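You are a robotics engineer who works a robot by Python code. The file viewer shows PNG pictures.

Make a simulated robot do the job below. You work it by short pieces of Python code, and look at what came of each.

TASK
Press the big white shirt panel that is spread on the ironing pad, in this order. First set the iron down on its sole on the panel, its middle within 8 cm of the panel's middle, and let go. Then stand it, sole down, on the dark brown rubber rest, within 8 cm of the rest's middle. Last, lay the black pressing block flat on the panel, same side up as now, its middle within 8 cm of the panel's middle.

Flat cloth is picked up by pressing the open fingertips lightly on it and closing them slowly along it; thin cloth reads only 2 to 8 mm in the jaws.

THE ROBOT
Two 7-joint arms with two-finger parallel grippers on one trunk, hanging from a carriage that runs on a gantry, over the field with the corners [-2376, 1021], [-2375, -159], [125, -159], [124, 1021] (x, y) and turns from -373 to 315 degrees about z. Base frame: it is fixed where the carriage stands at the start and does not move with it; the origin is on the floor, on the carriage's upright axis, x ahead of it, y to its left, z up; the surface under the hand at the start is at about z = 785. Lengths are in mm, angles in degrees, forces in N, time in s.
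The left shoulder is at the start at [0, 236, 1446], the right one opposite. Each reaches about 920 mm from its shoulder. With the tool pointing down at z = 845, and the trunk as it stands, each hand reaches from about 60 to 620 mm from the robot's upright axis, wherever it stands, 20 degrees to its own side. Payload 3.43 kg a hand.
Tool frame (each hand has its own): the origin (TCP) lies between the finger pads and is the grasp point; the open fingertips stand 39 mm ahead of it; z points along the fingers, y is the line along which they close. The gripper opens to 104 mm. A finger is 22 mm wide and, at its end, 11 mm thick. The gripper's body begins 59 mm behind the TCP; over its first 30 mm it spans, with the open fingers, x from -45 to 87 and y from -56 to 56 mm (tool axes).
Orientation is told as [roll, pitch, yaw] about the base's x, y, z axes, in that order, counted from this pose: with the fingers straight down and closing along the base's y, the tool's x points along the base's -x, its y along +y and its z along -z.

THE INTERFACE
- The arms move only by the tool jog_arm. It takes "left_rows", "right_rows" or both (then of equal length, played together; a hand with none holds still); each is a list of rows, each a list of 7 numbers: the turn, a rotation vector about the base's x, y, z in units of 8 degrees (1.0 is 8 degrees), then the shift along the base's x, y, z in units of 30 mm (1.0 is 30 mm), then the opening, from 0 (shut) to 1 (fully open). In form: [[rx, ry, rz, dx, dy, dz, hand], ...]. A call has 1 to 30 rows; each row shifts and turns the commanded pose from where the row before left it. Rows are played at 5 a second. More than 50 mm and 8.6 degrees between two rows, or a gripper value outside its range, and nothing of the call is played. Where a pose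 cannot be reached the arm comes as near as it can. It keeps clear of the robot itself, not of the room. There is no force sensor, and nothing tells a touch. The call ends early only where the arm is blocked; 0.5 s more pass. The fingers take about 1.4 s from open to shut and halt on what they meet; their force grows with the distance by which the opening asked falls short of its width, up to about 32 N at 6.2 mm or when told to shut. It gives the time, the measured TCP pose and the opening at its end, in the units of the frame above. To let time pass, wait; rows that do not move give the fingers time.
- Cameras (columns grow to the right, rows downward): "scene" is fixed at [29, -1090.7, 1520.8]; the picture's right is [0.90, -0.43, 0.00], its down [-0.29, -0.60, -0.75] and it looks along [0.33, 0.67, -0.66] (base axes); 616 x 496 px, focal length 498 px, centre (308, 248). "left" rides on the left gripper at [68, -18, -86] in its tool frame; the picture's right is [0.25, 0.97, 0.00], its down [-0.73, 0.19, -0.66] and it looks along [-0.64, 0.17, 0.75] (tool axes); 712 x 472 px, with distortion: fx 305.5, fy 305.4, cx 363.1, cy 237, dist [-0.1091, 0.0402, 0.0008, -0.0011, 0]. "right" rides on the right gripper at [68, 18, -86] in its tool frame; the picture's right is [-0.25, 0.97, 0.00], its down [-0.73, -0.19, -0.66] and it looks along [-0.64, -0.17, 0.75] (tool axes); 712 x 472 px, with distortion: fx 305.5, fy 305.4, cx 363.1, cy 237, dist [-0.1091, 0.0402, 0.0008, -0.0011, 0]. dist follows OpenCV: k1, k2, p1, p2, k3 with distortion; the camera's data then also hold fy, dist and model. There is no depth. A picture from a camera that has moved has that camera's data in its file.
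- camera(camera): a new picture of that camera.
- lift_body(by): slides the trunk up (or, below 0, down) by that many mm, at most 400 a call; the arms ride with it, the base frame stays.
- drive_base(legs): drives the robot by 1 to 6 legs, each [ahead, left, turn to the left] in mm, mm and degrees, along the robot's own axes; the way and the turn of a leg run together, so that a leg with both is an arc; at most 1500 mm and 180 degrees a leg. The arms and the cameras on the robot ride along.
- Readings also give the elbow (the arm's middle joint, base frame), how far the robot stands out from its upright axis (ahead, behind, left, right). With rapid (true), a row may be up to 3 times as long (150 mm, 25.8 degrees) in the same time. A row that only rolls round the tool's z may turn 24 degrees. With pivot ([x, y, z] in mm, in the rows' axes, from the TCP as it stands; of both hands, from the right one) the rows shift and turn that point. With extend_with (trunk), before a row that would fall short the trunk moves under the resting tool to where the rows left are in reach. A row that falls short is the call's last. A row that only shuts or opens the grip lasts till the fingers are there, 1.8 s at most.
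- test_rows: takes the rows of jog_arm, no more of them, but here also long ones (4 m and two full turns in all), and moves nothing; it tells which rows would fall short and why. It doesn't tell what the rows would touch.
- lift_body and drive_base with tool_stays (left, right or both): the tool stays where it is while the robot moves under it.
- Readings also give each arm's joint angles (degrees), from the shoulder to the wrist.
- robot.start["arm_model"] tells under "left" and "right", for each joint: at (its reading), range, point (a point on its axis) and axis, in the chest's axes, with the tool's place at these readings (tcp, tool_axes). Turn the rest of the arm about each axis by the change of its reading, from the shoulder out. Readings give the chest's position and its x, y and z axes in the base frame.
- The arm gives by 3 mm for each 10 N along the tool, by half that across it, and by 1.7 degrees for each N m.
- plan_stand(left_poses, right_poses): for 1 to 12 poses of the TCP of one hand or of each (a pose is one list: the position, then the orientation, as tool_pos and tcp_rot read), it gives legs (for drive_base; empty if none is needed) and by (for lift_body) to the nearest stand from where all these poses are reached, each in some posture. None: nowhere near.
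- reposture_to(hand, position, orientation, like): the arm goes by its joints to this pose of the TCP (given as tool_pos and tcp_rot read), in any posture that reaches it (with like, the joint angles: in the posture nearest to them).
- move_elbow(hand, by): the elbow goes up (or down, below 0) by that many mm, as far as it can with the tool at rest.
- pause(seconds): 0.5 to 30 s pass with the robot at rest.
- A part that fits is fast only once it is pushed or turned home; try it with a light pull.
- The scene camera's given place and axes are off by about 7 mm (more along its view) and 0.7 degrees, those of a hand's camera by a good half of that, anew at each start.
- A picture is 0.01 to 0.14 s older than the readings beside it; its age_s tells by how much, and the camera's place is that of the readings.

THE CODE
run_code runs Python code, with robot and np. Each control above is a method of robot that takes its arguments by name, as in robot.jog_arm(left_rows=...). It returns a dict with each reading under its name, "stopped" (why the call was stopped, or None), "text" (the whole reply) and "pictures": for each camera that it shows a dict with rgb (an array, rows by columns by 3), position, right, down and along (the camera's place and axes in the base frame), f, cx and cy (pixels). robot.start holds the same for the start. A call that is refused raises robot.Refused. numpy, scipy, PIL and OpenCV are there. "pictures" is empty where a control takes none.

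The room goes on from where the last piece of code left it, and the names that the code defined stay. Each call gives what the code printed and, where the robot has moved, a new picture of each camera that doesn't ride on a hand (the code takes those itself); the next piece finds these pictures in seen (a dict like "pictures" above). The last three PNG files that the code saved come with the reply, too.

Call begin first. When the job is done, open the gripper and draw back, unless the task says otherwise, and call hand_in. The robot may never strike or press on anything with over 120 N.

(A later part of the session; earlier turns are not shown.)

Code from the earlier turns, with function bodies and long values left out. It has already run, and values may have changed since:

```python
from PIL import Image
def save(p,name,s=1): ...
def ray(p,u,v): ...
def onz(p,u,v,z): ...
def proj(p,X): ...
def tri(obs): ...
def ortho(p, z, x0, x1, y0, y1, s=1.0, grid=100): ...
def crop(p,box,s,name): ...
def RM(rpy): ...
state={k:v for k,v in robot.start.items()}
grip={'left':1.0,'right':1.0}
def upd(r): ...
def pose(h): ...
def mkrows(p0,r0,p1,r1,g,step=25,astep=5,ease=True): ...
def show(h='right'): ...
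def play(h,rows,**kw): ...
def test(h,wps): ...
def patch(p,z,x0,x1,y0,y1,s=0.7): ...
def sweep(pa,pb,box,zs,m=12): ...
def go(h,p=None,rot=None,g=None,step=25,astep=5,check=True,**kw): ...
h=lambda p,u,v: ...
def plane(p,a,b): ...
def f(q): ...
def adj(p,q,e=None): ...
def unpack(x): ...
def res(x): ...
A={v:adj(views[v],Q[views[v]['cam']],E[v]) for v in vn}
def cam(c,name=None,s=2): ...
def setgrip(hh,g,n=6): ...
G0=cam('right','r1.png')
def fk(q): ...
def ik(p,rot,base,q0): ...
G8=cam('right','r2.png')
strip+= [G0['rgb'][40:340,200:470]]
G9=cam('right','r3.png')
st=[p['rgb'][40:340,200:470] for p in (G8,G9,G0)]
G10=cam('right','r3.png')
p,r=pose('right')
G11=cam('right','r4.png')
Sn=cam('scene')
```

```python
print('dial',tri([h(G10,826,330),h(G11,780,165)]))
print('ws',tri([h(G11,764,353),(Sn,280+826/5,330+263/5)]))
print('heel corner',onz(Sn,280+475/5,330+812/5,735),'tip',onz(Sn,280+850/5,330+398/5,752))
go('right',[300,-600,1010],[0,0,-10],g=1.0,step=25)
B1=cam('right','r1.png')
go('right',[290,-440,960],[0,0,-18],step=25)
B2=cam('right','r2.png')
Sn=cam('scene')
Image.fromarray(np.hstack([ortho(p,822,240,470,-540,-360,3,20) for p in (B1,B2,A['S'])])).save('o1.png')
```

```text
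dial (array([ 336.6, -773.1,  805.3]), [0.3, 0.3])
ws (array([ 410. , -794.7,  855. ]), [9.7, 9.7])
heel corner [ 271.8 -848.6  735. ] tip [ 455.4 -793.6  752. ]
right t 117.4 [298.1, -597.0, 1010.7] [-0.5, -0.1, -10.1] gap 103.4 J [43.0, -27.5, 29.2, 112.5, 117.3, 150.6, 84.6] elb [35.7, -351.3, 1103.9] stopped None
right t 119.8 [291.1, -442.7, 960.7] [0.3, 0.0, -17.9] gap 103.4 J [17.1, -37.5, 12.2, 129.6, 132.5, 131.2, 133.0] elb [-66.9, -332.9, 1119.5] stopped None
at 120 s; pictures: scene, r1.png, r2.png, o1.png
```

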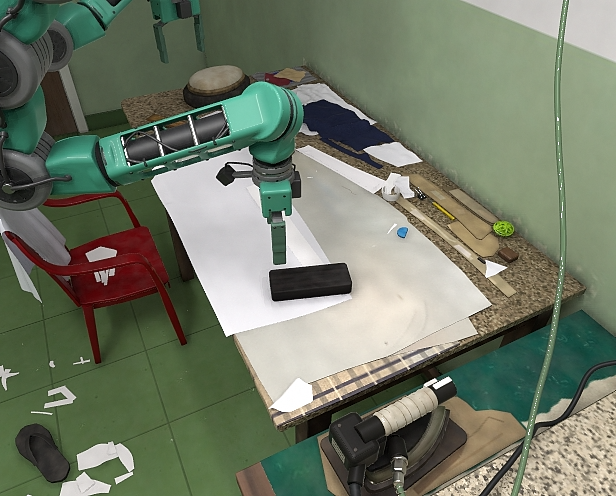

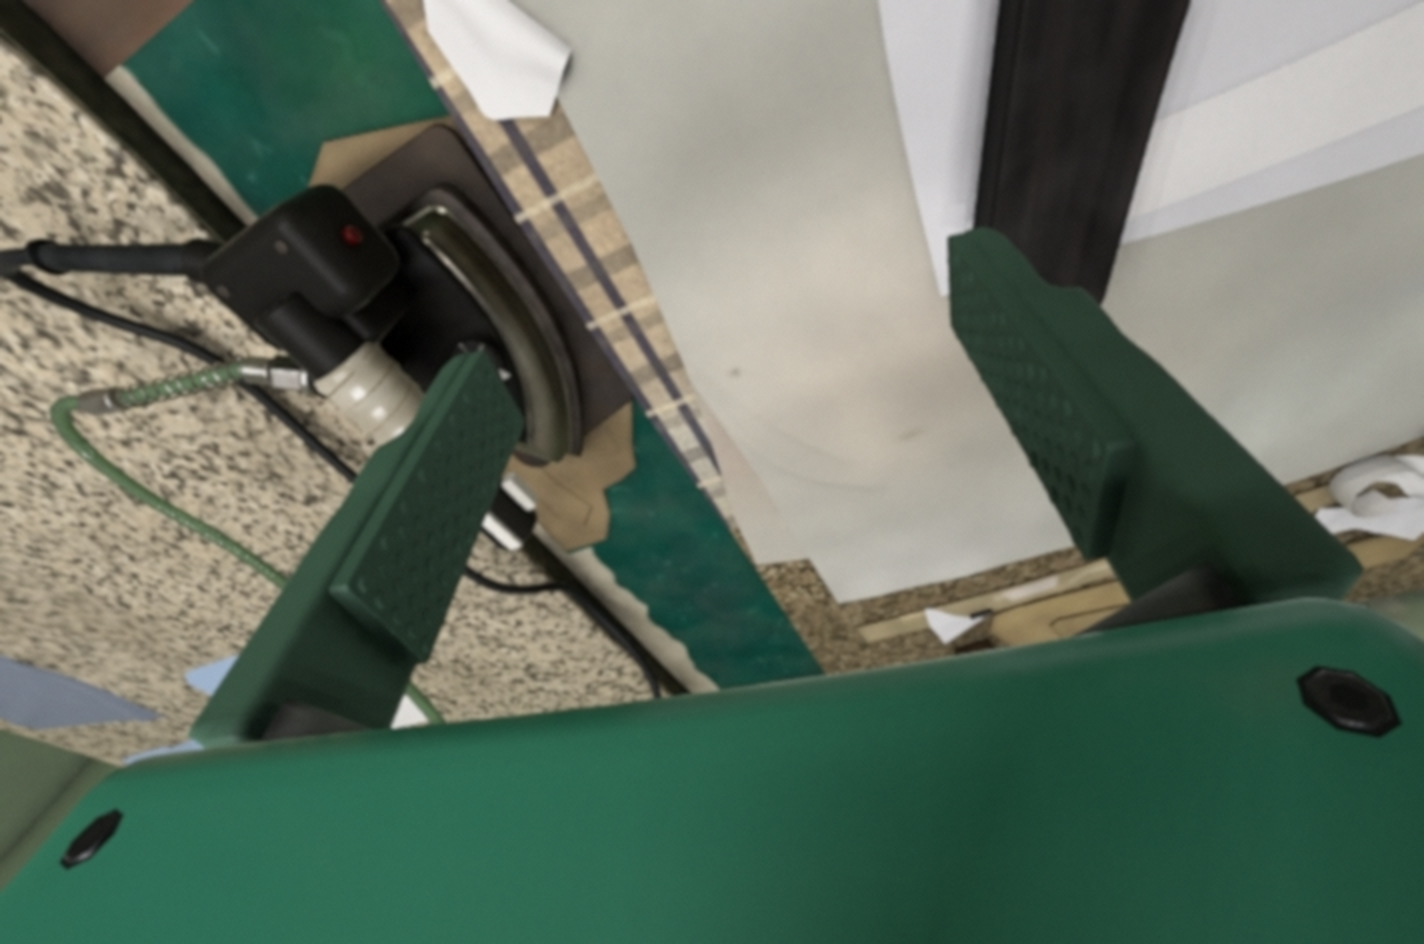

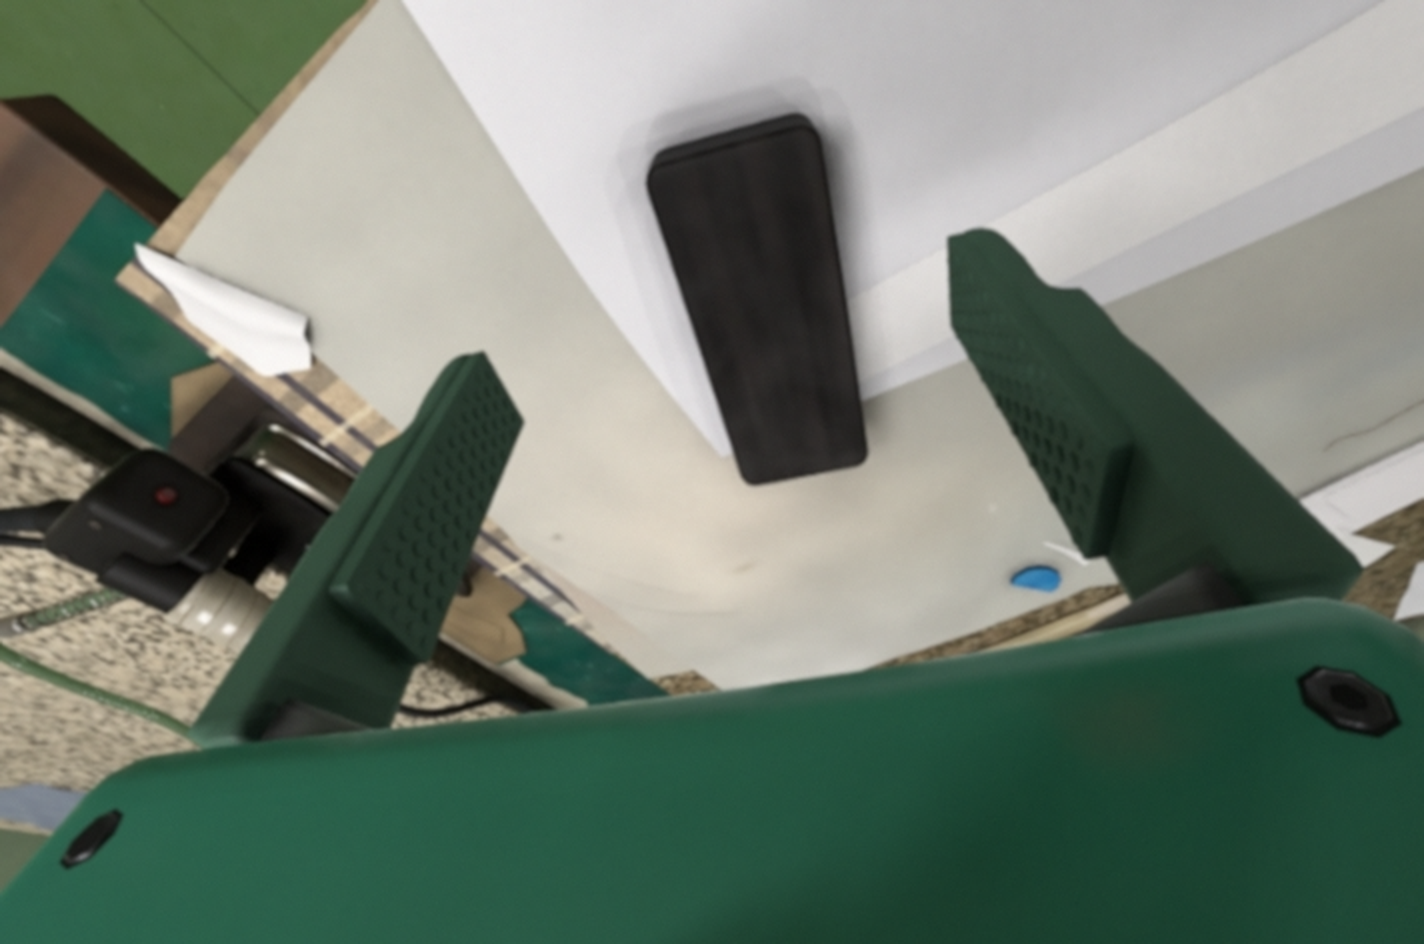

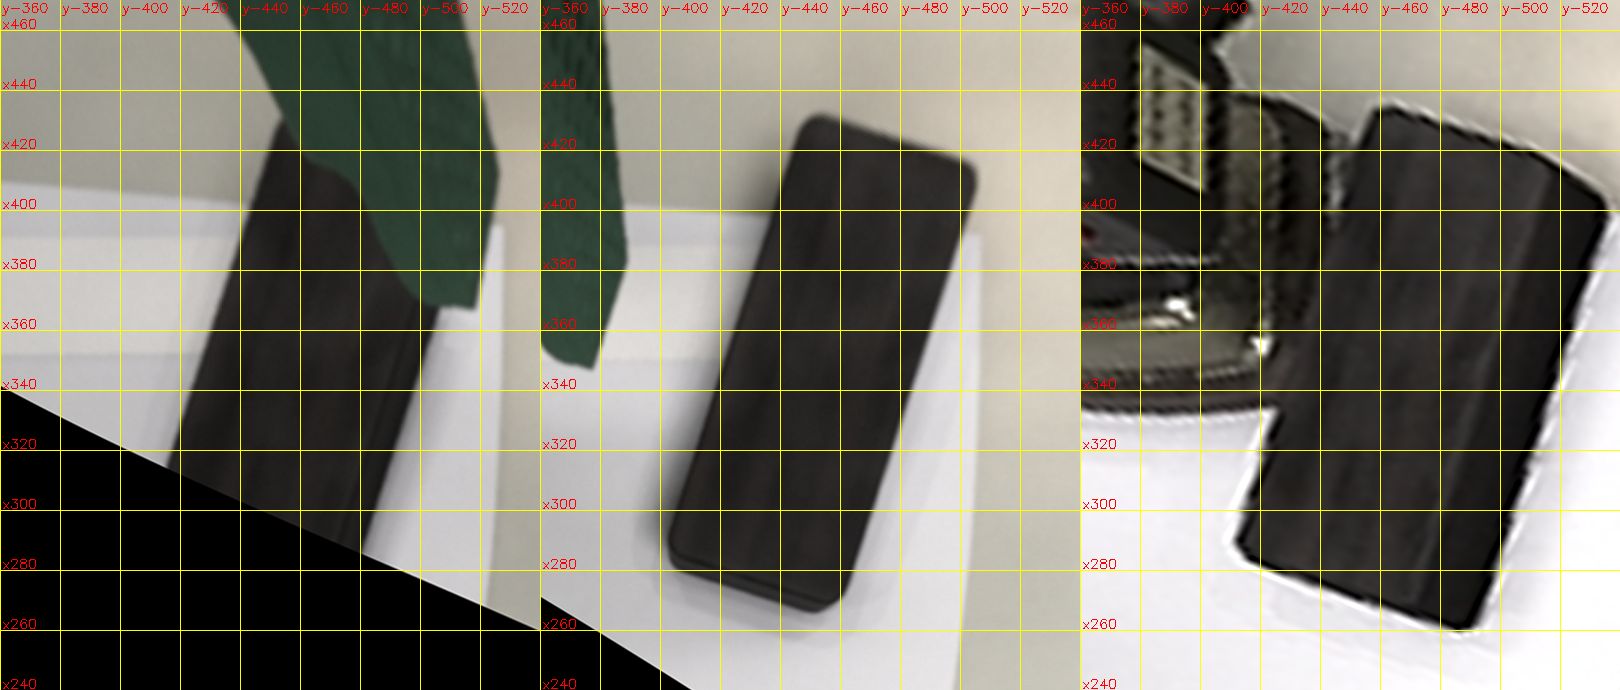

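```python
go('right',[355,-455,885],[0,0,-17.7],step=16)
B3=cam('right','r1.png')
go('right',[355,-455,850],[0,0,-17.7],step=8)
go('right',[355,-455,833],[0,0,-17.7],step=5)
B4=cam('right','r2.png')
crop(cam('scene'),(230,180,400,330),6,'c1.png')
```

```text
right t 122.1 [353.6, -454.2, 885.0] [-0.3, 0.1, -17.8] gap 103.4 J [15.3, -23.4, 7.4, 112.3, 139.5, 119.0, 142.3] elb [-9.8, -354.0, 1092.4] stopped None
right t 124.0 [355.9, -455.2, 849.3] [0.3, 0.1, -18.0] gap 103.4 J [15.7, -21.7, 4.9, 108.0, 144.1, 111.3, 146.0] elb [-7.9, -355.4, 1093.9] stopped None
right t 125.7 [353.8, -455.2, 832.4] [-0.1, -0.1, -17.6] gap 103.4 J [15.3, -21.2, 3.7, 106.3, 145.6, 107.5, 148.0] elb [-10.2, -354.2, 1092.8] stopped None
at 126 s; pictures: scene, r1.png, r2.png, c1.png
```

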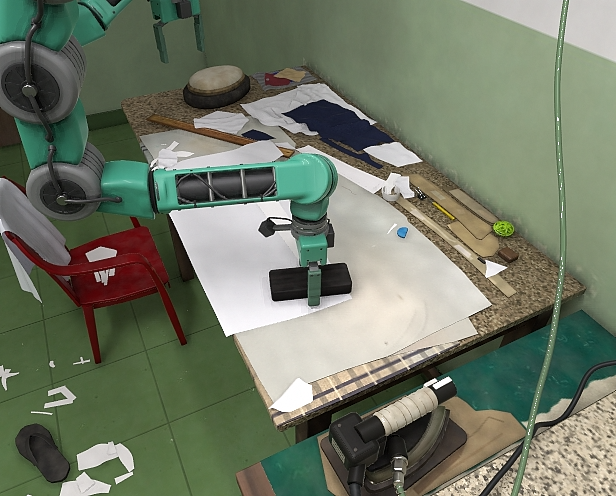

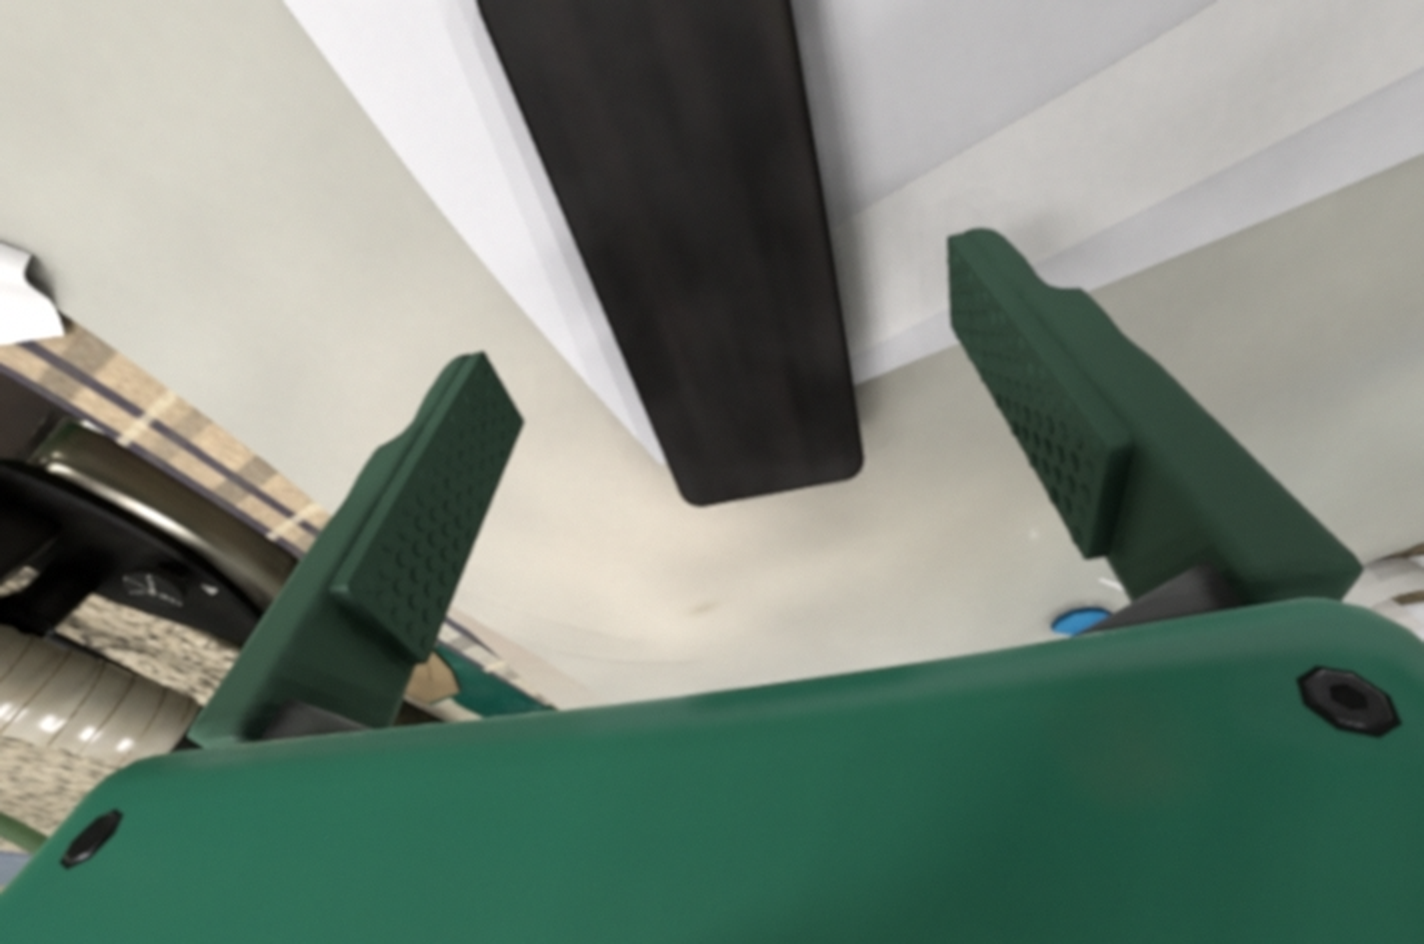

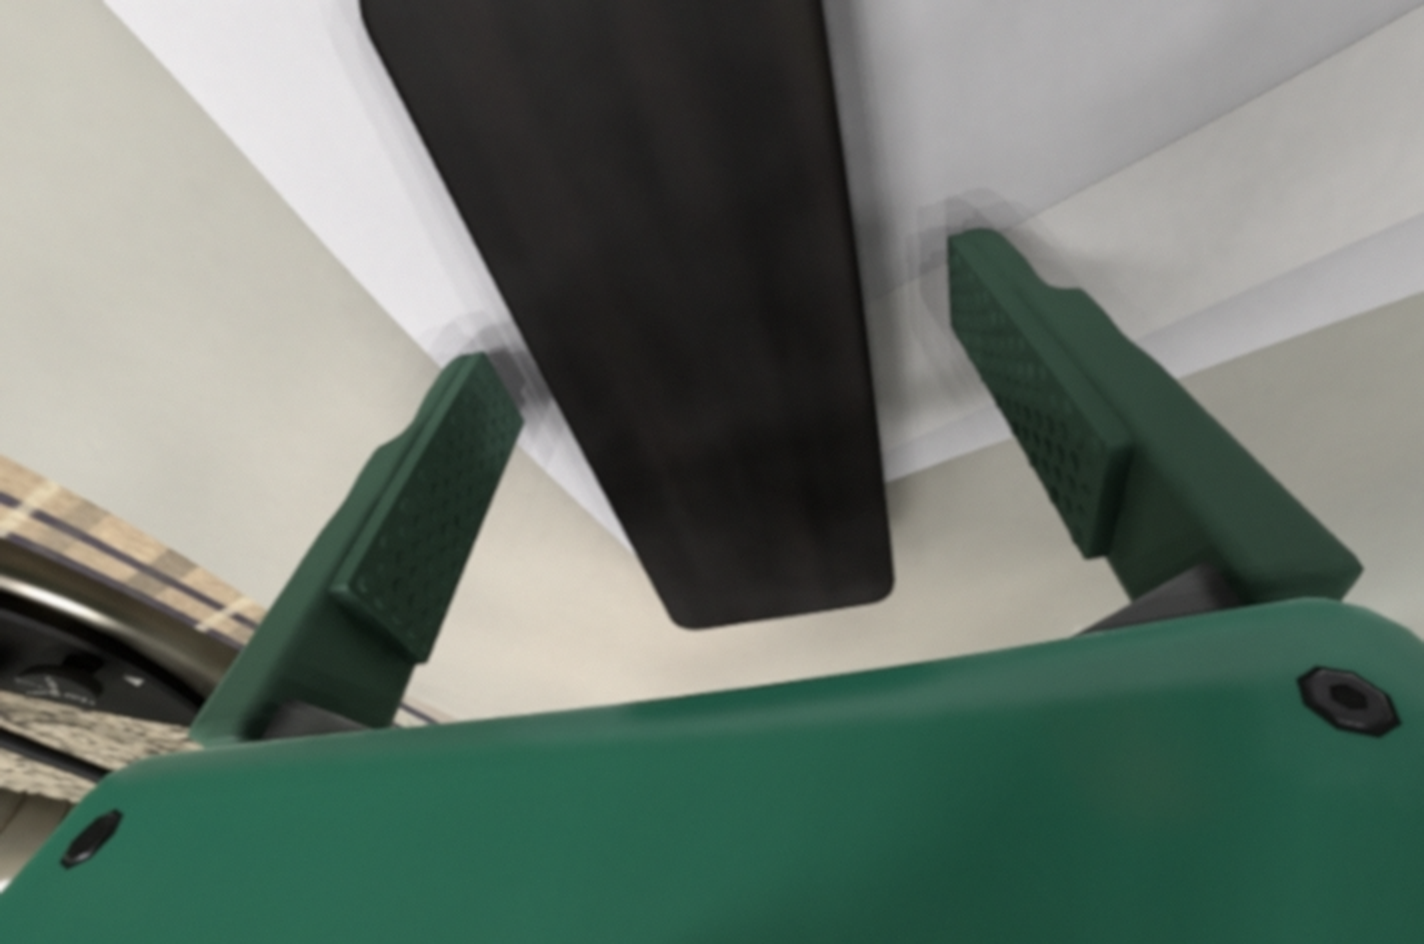

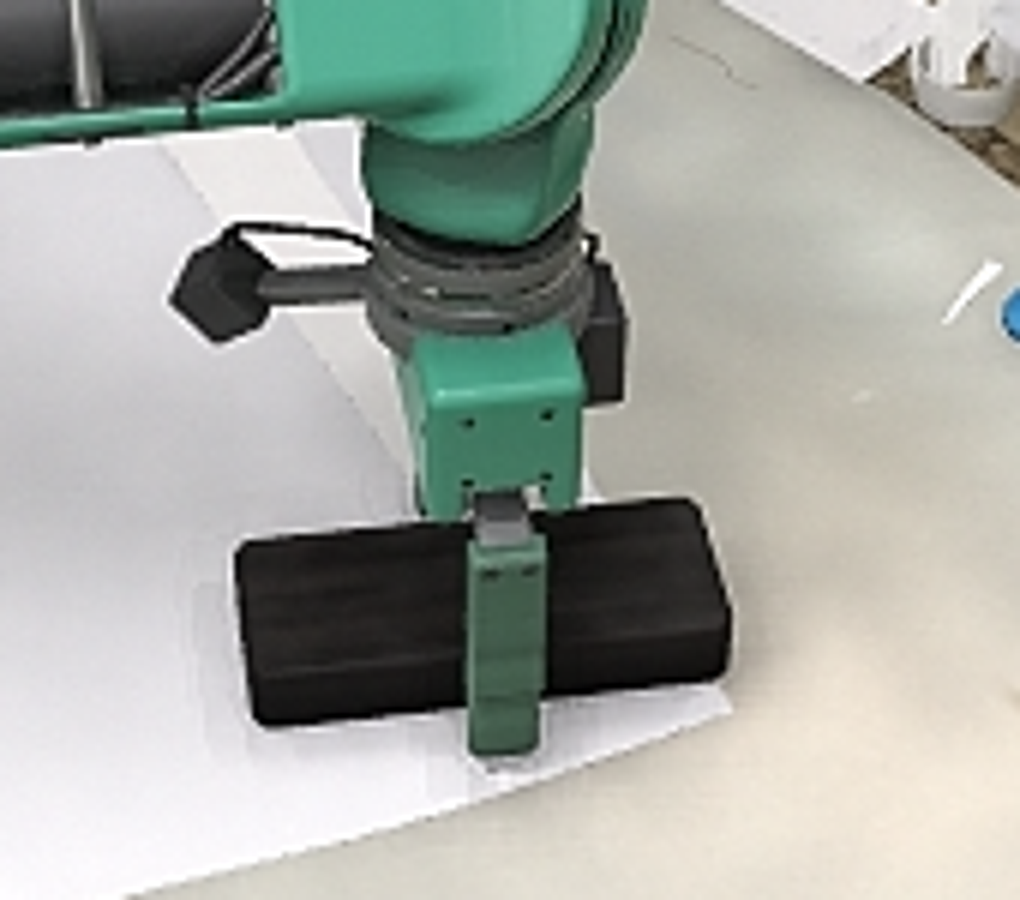

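```python
setgrip('right',0.7,4)
setgrip('right',0.4,6)
bp=pose('right')
go('right',bp[0]+[0,0,20],bp[1],step=5)
go('right',bp[0]+[0,0,70],bp[1],step=10)
B5=cam('right','r2.png')
crop(cam('scene'),(200,150,400,350),5,'c1.png')
```

```text
right t 128.1 [353.8, -455.2, 832.3] [-0.1, -0.1, -17.6] gap 72.7 J [15.4, -21.3, 3.7, 106.3, 145.6, 107.5, 148.0] elb [-10.2, -354.2, 1092.8] stopped None
right t 131.3 [353.8, -455.4, 832.2] [0.0, -0.1, -17.7] gap 65.9 J [15.4, -21.2, 3.7, 106.2, 145.6, 107.5, 148.0] elb [-10.2, -354.2, 1092.8] stopped None
right t 133.1 [355.1, -454.1, 853.9] [0.0, -0.1, -17.7] gap 65.9 J [15.2, -22.2, 5.3, 108.6, 143.5, 111.7, 146.1] elb [-9.3, -353.5, 1093.0] stopped None
right t 135.0 [352.5, -455.2, 900.8] [-0.1, -0.1, -17.7] gap 65.9 J [15.6, -24.6, 9.2, 114.0, 137.9, 121.9, 140.0] elb [-13.0, -352.7, 1096.0] stopped None
at 135 s; pictures: scene, r2.png, c1.png
```

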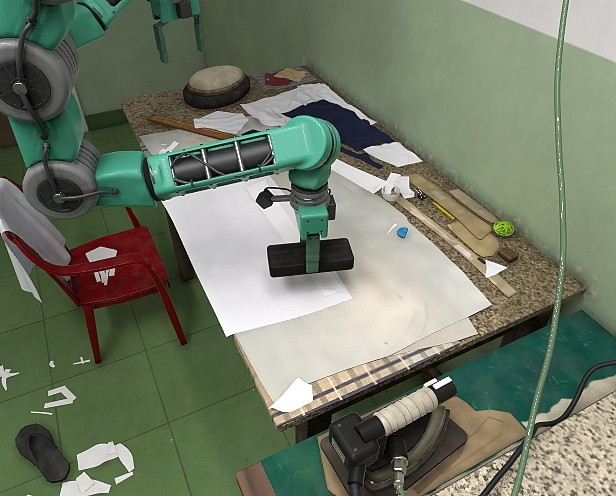

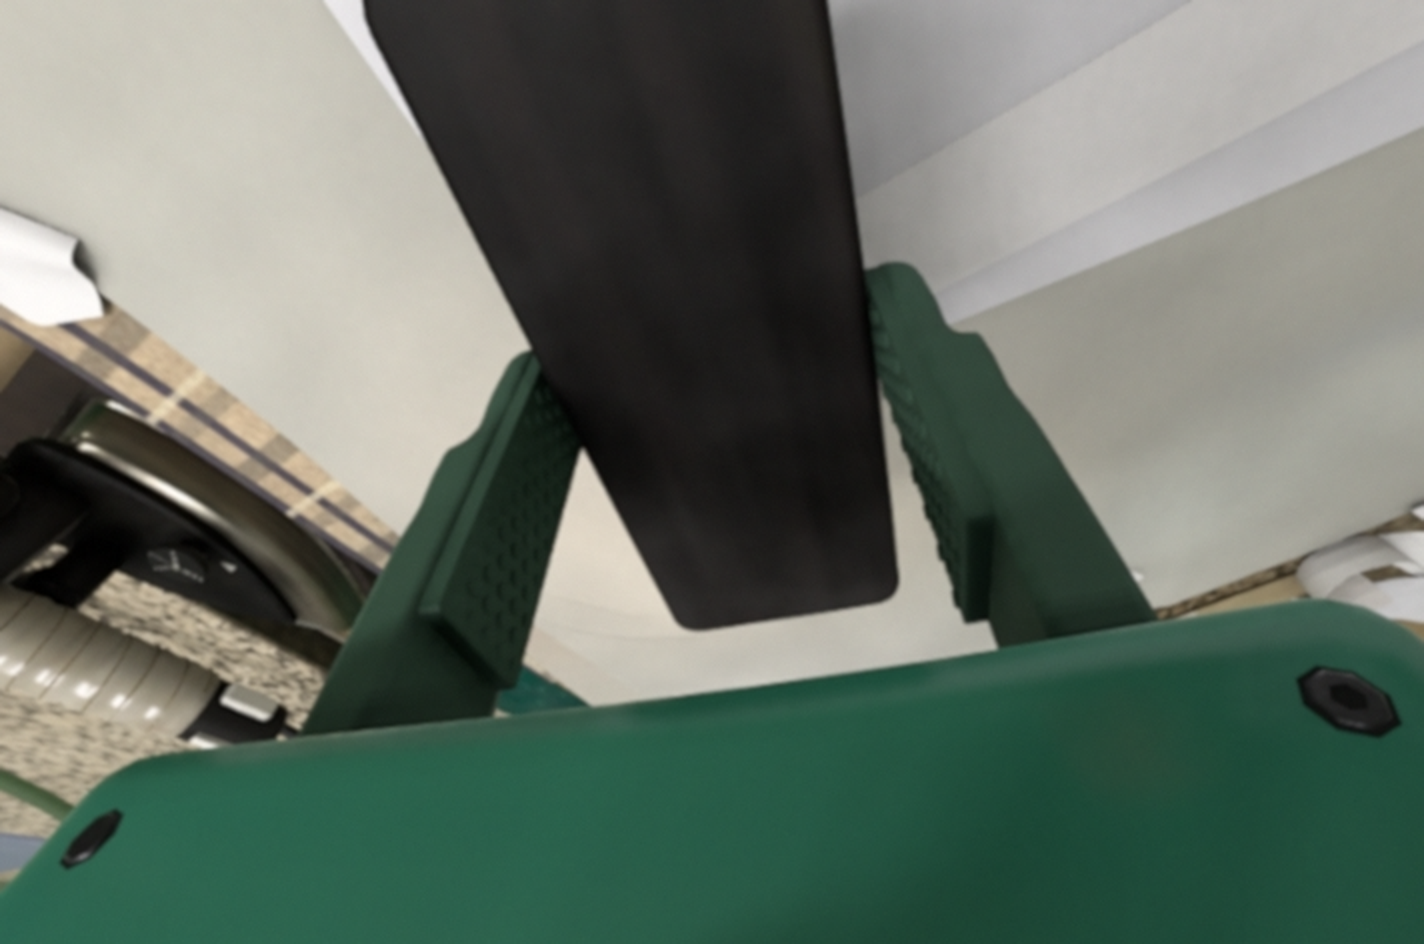

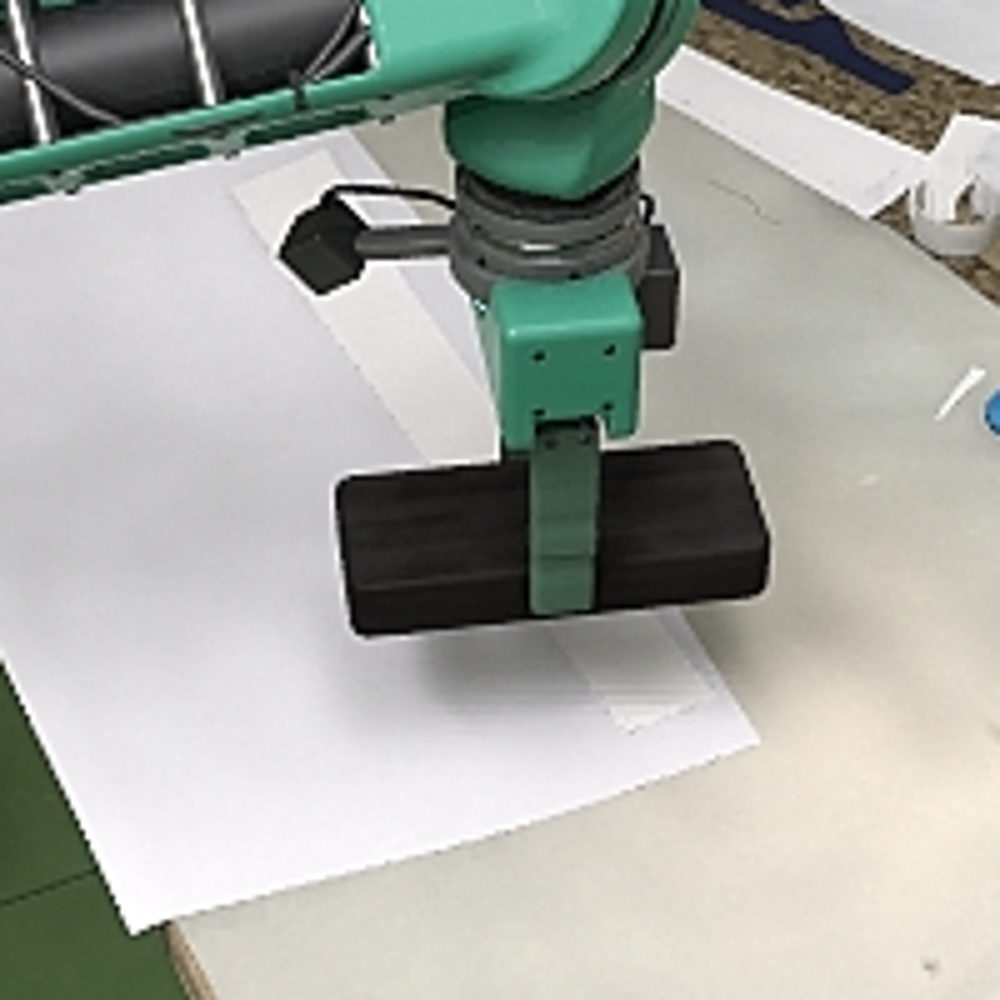

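```python
go('right',[335,-330,900],[0,0,35],step=18,astep=4)
go('right',[312,-185,890],[0,0,90],step=18,astep=4)
go('right',[312,-185,845],[0,0,90],step=8)
go('right',[312,-185,831],[0,0,90],step=3)
B6=cam('right','r2.png')
crop(cam('scene'),(160,120,360,320),5,'c1.png')
```

```text
right t 138.8 [335.5, -329.5, 899.0] [0.0, -0.2, 35.1] gap 65.9 J [-8.9, -30.0, 10.3, 116.8, 139.4, 119.7, 113.0] elb [-38.5, -389.9, 1108.1] stopped None
right t 142.5 [312.3, -188.4, 891.4] [0.2, 0.2, 90.1] gap 65.9 J [-36.4, -24.4, 12.3, 109.3, 138.8, 120.5, 85.1] elb [6.2, -412.2, 1098.3] stopped None
right t 144.8 [311.5, -183.6, 845.6] [0.1, -0.2, 89.9] gap 65.9 J [-36.7, -22.1, 8.6, 104.1, 144.5, 110.3, 91.0] elb [10.2, -409.7, 1093.8] stopped None
right t 146.4 [311.1, -184.8, 831.6] [-0.3, 0.1, 90.1] gap 65.9 J [-37.0, -21.5, 7.6, 102.6, 145.5, 107.4, 92.7] elb [12.8, -408.7, 1092.4] stopped None
at 146 s; pictures: scene, r2.png, c1.png
```

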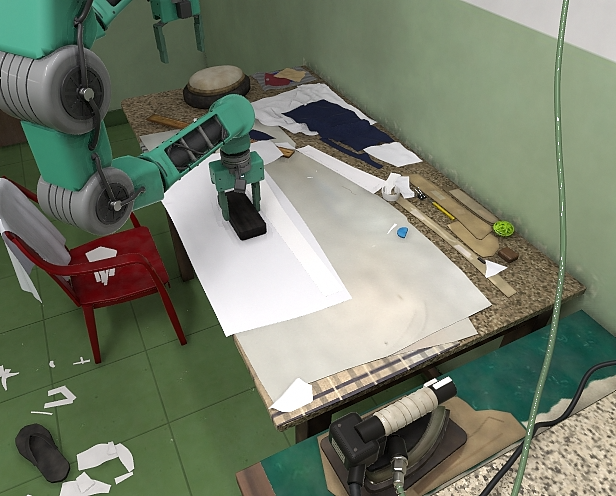

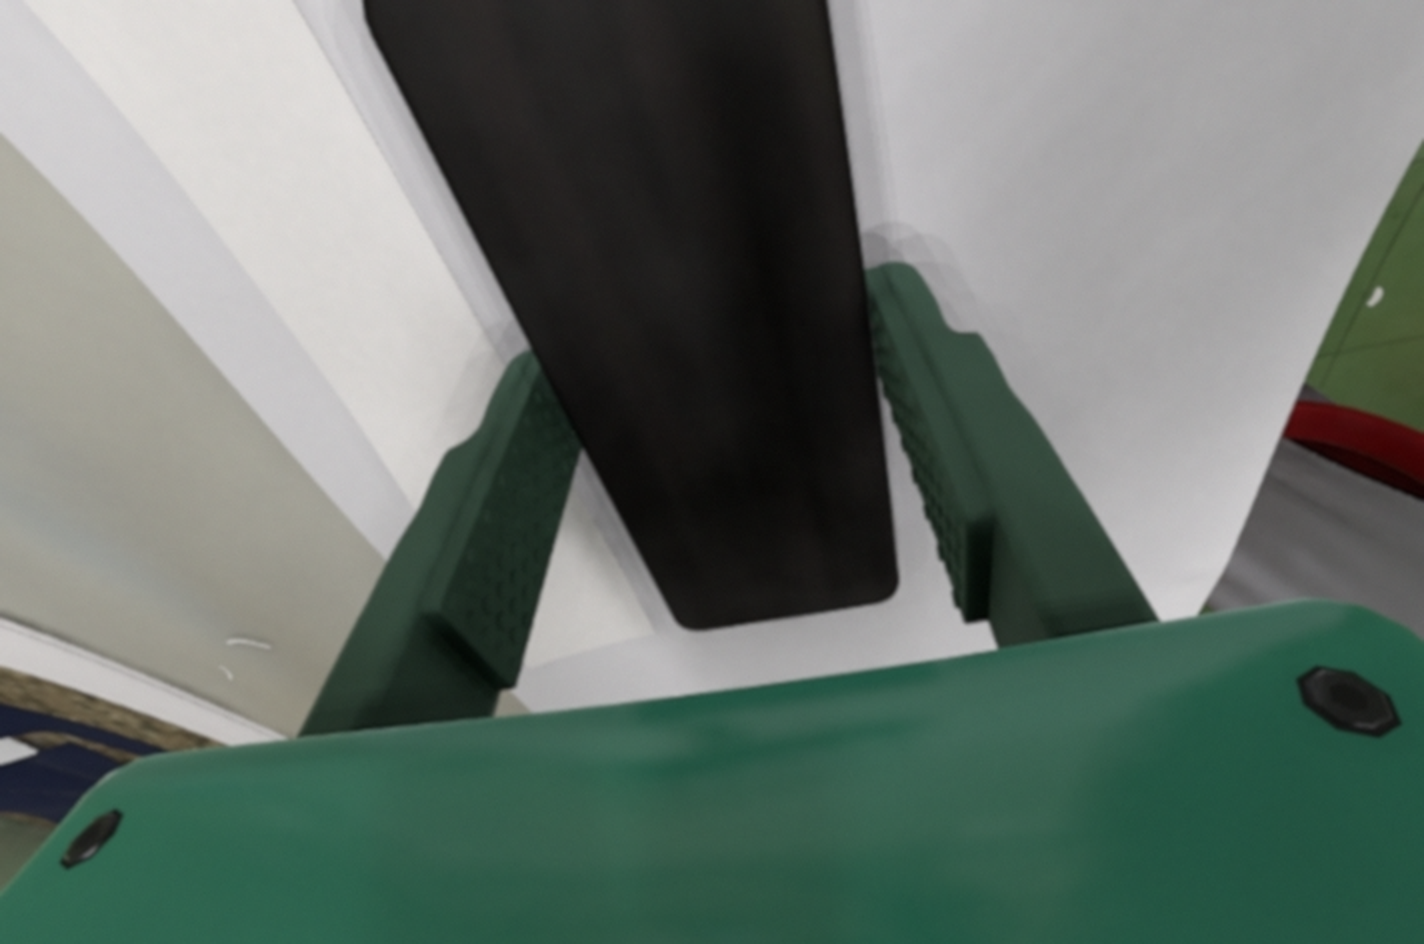

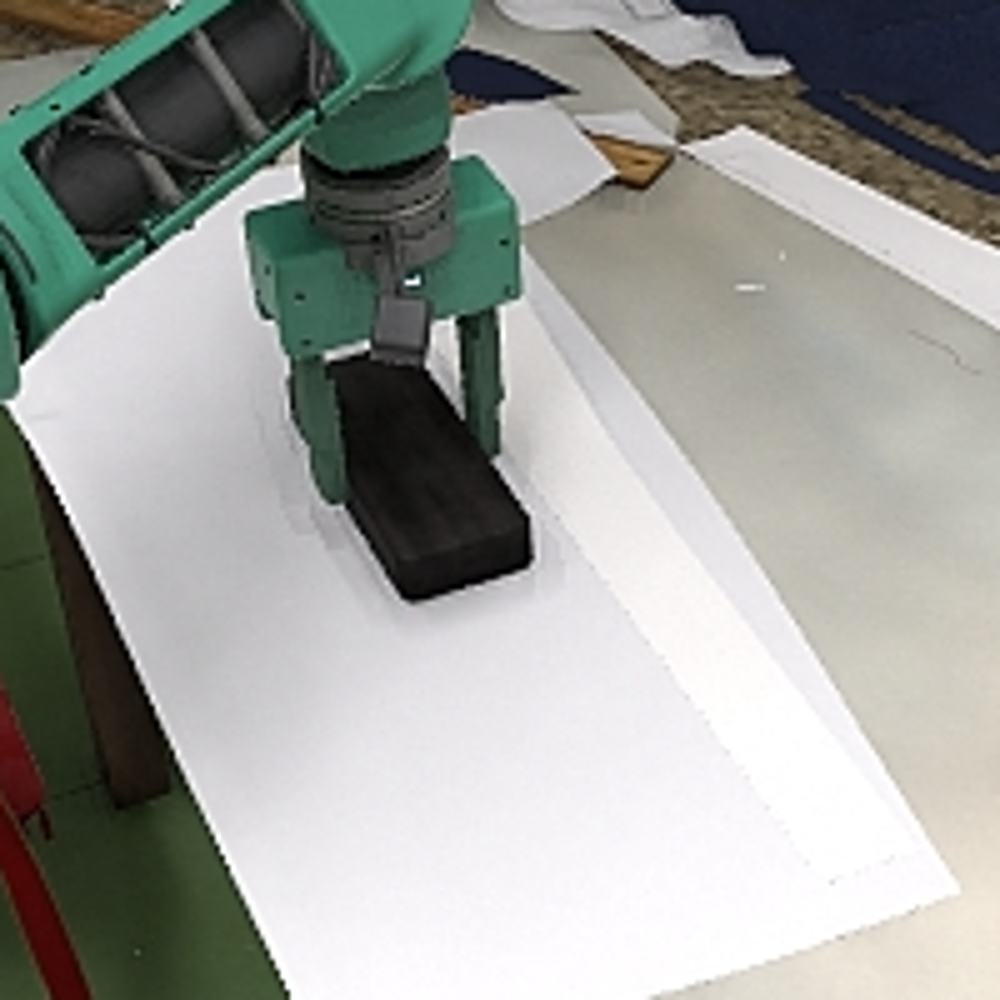

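```python
play('right',[[0,0,0,0,0,-1/30,0.4]]);show()
grip['right']=0.55
setgrip('right',0.95,7)
p,r=pose('right')
go('right',[p[0],p[1],990],r,step=15)
B7=cam('right','r2.png')
print(robot.plan_stand(right_poses=[[725,-580,826,0,0,0],[715,-530,826,0,0,0],[700,-560,930,0,0,0]])['text'])
q0=np.array(state['right_joint angles'])
path=[([480,-450,980],30),([640,-560,950],0),([725,-582,900],0),([725,-582,826],0),([718,-530,826],0),([725,-582,826],90)]
for base in [(115,-150,1409,0),(115,-150,1409,20),(115,-150,1409,35),(115,-150,1350,20)]:
    q=q0.copy();print(base)
    for p,y in path:
        q,e=ik(p,[0,0,y],base,q);print('  ',p,y,q,round(e,1))
```

```text
right t 147.2 [310.6, -185.5, 831.2] [-0.3, 0.0, 90.0] gap 65.9 J [-36.9, -21.6, 7.5, 102.5, 145.8, 106.9, 92.9] elb [11.0, -409.2, 1093.1] stopped None
right t 149.3 [312.3, -185.8, 829.9] [-0.3, 0.0, 90.0] gap 99.0 J [-36.9, -21.5, 7.5, 102.4, 145.8, 106.8, 92.9] elb [11.0, -409.2, 1093.1] stopped None
right t 152.4 [312.0, -185.8, 990.3] [-0.4, 0.0, 90.0] gap 99.0 J [-36.9, -28.3, 24.3, 115.2, 122.6, 144.2, 69.7] elb [19.6, -402.8, 1103.8] stopped None
legs: [[64.7, 0.0, 0.0], [0.0, 0.0, 30.0]]
by: -200.0
(115, -150, 1409, 0)
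   [480, -450, 980] 30 [ 10.  -16.7  21.8 105.7 123.3 143.6  83.3] 0.0
   [640, -560, 950] 0 [ 18.3  22.1   8.6  68.9 137.  123.7 118.6] 0.0
   [725, -582, 900] 0 [ 17.8  60.7 -11.1  24.5 154.1  88.1 136.4] 0.2
   [725, -582, 826] 0 [ 17.8  59.1 -12.8  18.7 160.6  70.  142.9] 22.8
   [718, -530, 826] 0 [ 13.4  58.6 -12.7  18.8 159.6  73.2 146.2] 10.4
   [725, -582, 826] 90 [ 17.8  59.1 -12.8  18.7 160.6  70.   52.9] 22.8
(115, -150, 1409, 20)
   [480, -450, 980] 30 [ 35.4 -30.8  21.3 119.  125.3 141.   79.9] 0.0
   [640, -560, 950] 0 [ 43.    6.8  12.7  84.7 132.1 131.4 109.1] 0.0
   [725, -582, 900] 0 [ 41.7  28.4   2.7  59.6 144.2 110.4 122.6] 0.0
   [725, -582, 826] 0 [ 41.7  38.5 -10.5  49.8 152.2  92.9 130.6] 0.0
   [718, -530, 826] 0 [ 36.9  32.1 -11.   60.1 150.3  97.5 133.4] 0.0
   [725, -582, 826] 90 [ 41.7  38.7 -11.   50.  152.2  92.9  40.6] 0.1
(115, -150, 1409, 35)
   [480, -450, 980] 30 [ 59.9 -38.7  20.1 126.  128.2 137.1  73.2] 0.0
   [640, -560, 950] 0 [ 64.1  -0.6  14.3  91.9 130.4 133.9 101.3] 0.0
   [725, -582, 900] 0 [ 61.7  18.8   5.6  69.8 141.5 115.6 114.9] 0.0
   [725, -582, 826] 0 [ 61.7  25.   -3.5  61.1 149.5  99.4 122.8] 0.0
   [718, -530, 826] 0 [ 56.8  18.3  -2.1  68.9 148.  102.6 126.3] 0.0
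   [725, -582, 826] 90 [ 61.7  25.7  -4.8  61.9 149.4  99.5  32.7] 0.0
(115, -150, 1350, 20)
   [480, -450, 980] 30 [ 35.4 -46.5  51.4 108.3 118.9 149.2  73.5] 0.0
   [640, -560, 950] 0 [ 43.   -2.3  36.2  75.5 125.4 140.9 102.4] 0.0
   [725, -582, 900] 0 [ 41.7  20.2  21.4  55.9 138.8 120.6 117.1] 0.0
   [725, -582, 826] 0 [ 41.7  24.4  13.3  49.2 146.8 105.3 125.1] 0.0
   [718, -530, 826] 0 [ 36.9  17.6  16.   55.8 145.1 108.6 128.3] 0.0
   [725, -582, 826] 90 [ 41.7  22.6  18.2  45.4 147.3 104.2  35.6] 0.0
at 152 s; pictures: scene, r2.png
```

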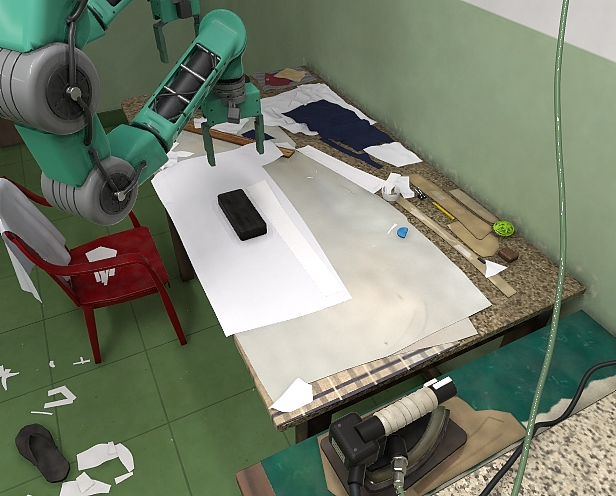

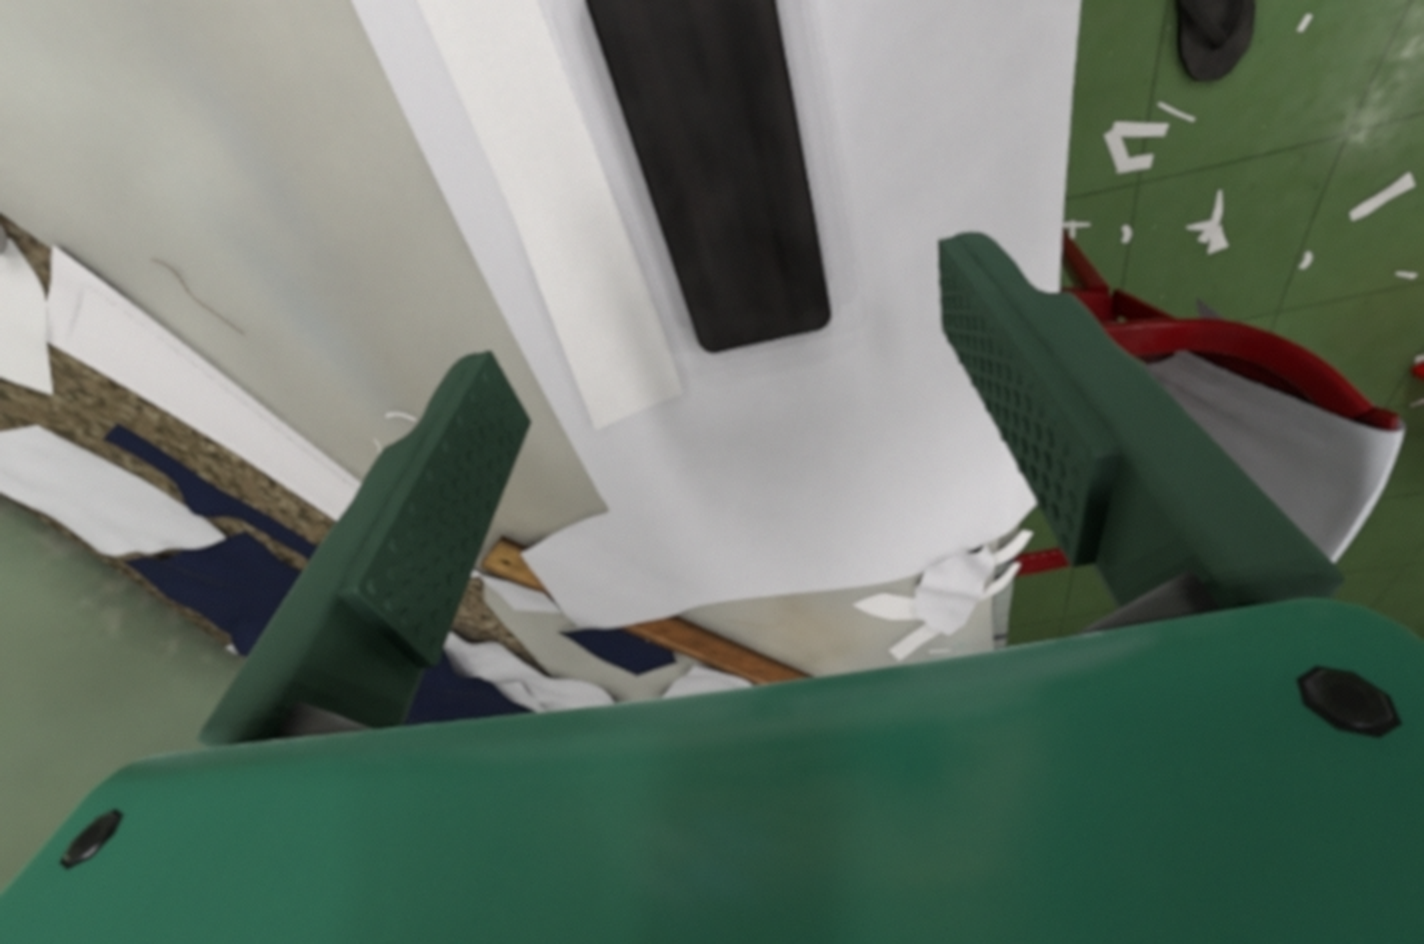

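```python
go('right',[380,-480,1020],[0,0,10],step=30,astep=6)
go('right',[400,-520,1060],[0,-28,0],step=30,astep=6)
K1=cam('right','r1.png')
Sn=cam('scene')
```

```text
right t 156.2 [379.1, -480.3, 1017.8] [0.6, 0.1, 10.1] gap 99.0 J [18.7, -24.0, 28.0, 111.8, 112.5, 157.1, 83.5] elb [45.1, -368.9, 1102.8] stopped None
right t 158.2 [399.1, -519.1, 1062.5] [-0.3, -28.0, -0.1] gap 99.0 J [31.2, -24.5, 12.0, 132.5, 154.6, 117.1, 114.0] elb [3.4, -342.8, 1096.5] stopped None
at 158 s; pictures: scene, r1.png
```

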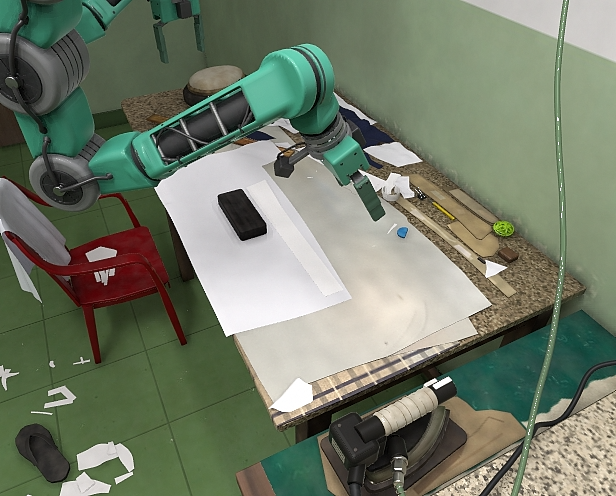

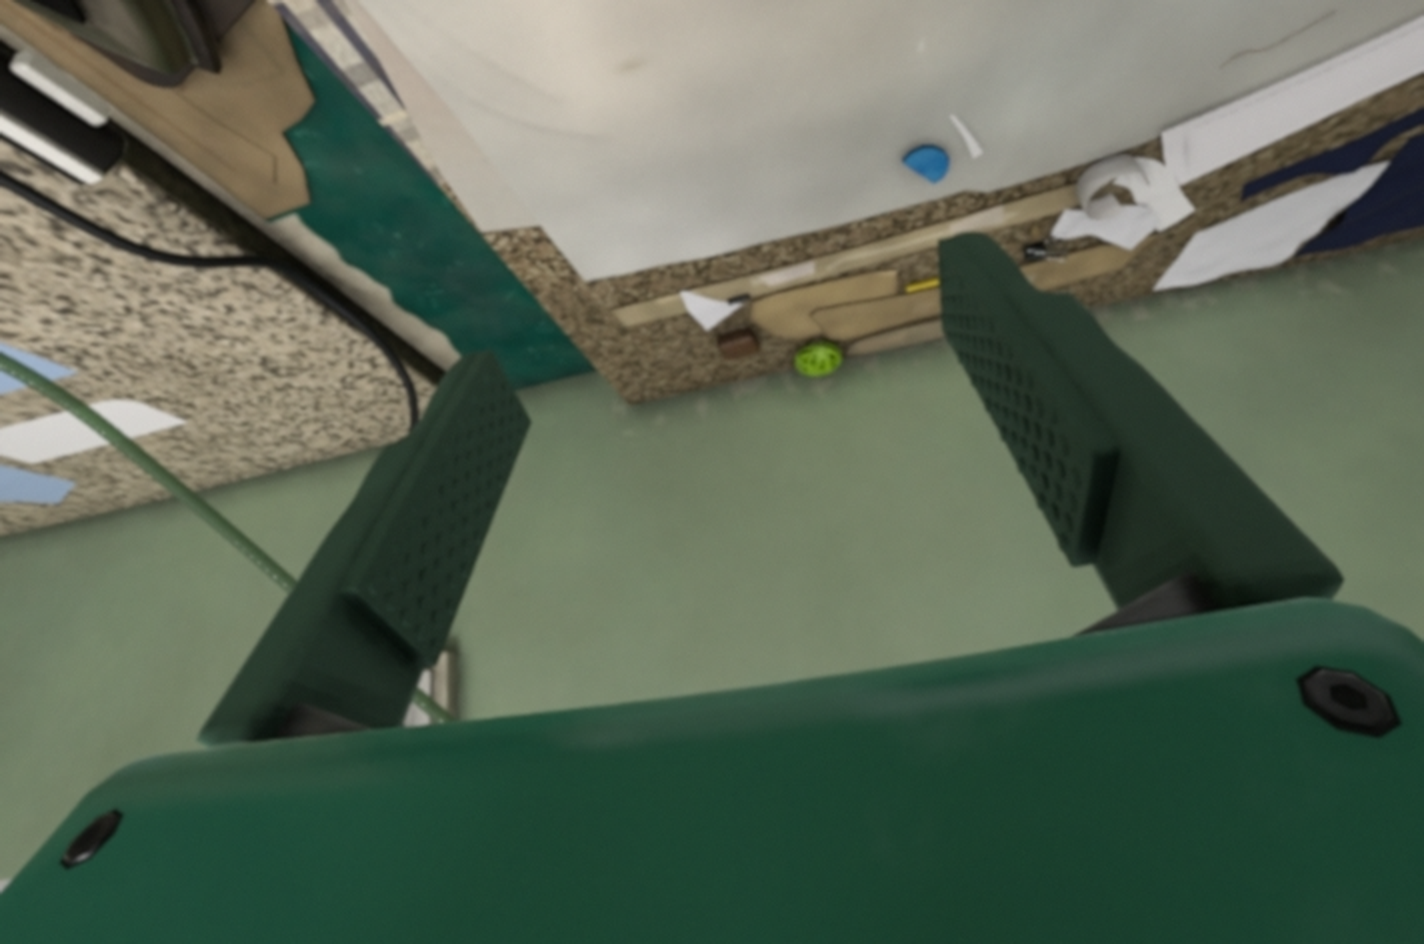

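```python
hs=np.array([(566,0),(559,50),(557,100),(560,150),(563,200),(562,270),(556,315),(549,355),(531,425),(517,490)],float)
tt=np.linspace(0,len(hs)-1,200);HS=np.stack([np.interp(tt,range(len(hs)),hs[:,i]) for i in (0,1)],1)
for uv in [(0,362),(110,435),(200,508),(295,587),(440,715)]:
    best=min((tri([h(K1,*uv),(Sn,*s_)]) for s_ in HS),key=lambda t:t[1][0]);print(uv,best,proj(Sn,best[0]))
for nm,a_,b_ in [('near',(681,293),(1172,503)),('far',(708,329),(1342,420)),('left',(742,305),(1165,361))]:
    print(nm,tri([h(K1,*a_),(Sn,440+(b_[0]-800)/8-.5,215+b_[1]/8-.5)]))
print('tablecorner',tri([h(K1,630,402),h(Sn,1171,575)]))
```

```text
(0, 362) (array([ 469.3, -908.8,  902.6]), [0.5, 0.5]) [[533.6 415.6]]
(110, 435) (array([ 504.7, -878.8,  936.6]), [0.2, 0.2]) [[544.  374.6]]
(200, 508) (array([ 537.8, -846.7,  975.6]), [0.1, 0.1]) [[553.  331.9]]
(295, 587) (array([ 572.5, -807.3, 1020.7]), [0.5, 0.5]) [[560.1 283.4]]
(440, 715) (array([ 616. , -738.3, 1096.9]), [1.0, 1.0]) [[562.8 205.6]]
near (array([ 700.3, -594.3,  785.6]), [0.4, 0.4])
far (array([ 766.1, -587.7,  781.3]), [0.6, 0.6])
left (array([ 737. , -550.1,  784.4]), [0.3, 0.3])
tablecorner (array([ 870.5, -704.8,  778.9]), [1.3, 1.3])
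at 158 s; pictures: none, as the robot has not moved
```

```python
go('right',[500,-450,950],[0,0,10],step=25,astep=5)
r=upd(robot.drive_base(legs=[[52,-8,0],[0,0,25]],tool_stays='right'));print(r['text'])
r=upd(robot.lift_body(by=-45,tool_stays='right'));print(r['text'])
test('right',[([620,-520,885],[0,0,0]),([700,-570,880],[0,0,0]),([737,-575,870],[0,0,0]),([737,-575,818],[0,0,0]),([730,-525,830],[0,0,0])])
```

```text
right t 160.5 [500.1, -448.1, 946.9] [0.0, 0.0, 9.9] gap 99.0 J [9.7, 1.3, 10.5, 93.6, 130.5, 133.7, 110.8] elb [132.8, -385.8, 1097.9] stopped None
t: 165.8
left_tool_pos: [200.7, 300.4, 1066.2]
left_tcp_rot: [0.1, 0.2, -45.3]
left_finger_gap: 103.8
left_joint angles: [26.2, -53.9, 65.5, 102.2, 117.6, 150.4, 21.3]
left_elbow: [-26.9, 18.7, 1162.3]
right_tool_pos: [499.6, -448.2, 947.0]
right_tcp_rot: [0.0, -0.2, 10.1]
right_finger_gap: 99.0
right_joint angles: [42.1, -26.0, 12.3, 119.1, 131.0, 133.1, 103.7]
right_elbow: [142.0, -341.0, 1098.0]
trunk travel left (down, up): [-422.0, 218.0]
robot x, y, heading: [111.5, -146.0, 24.8]
stands out: [334.0, 206.0, 453.0, 502.0]
chest position: [111.3, -146.7, 1409.0]
chest axes: [[0.9068, 0.4216, 0.0], [-0.4216, 0.9068, 0.0], [0.0001, 0.0, 1.0]]
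t: 167.1
left_tool_pos: [199.6, 300.4, 1023.1]
left_tcp_rot: [0.1, 0.2, -45.3]
left_finger_gap: 103.8
left_joint angles: [26.2, -53.0, 64.0, 102.9, 117.4, 150.7, 21.0]
left_elbow: [-25.7, 20.3, 1117.4]
right_tool_pos: [500.0, -448.4, 948.2]
right_tcp_rot: [0.0, -0.2, 10.0]
right_finger_gap: 99.0
right_joint angles: [42.1, -25.5, 14.9, 122.8, 121.4, 146.1, 94.1]
right_elbow: [148.4, -341.2, 1055.4]
trunk travel left (down, up): [-377.0, 263.0]
robot x, y, heading: [111.5, -146.0, 24.8]
stands out: [334.0, 204.0, 453.0, 502.0]
chest position: [111.6, -146.1, 1367.4]
chest axes: [[0.9069, 0.4213, 0.0], [-0.4213, 0.9069, 0.0], [0.0, 0.0, 1.0]]
6 every row is in reach
at 167 s; pictures: scene
```

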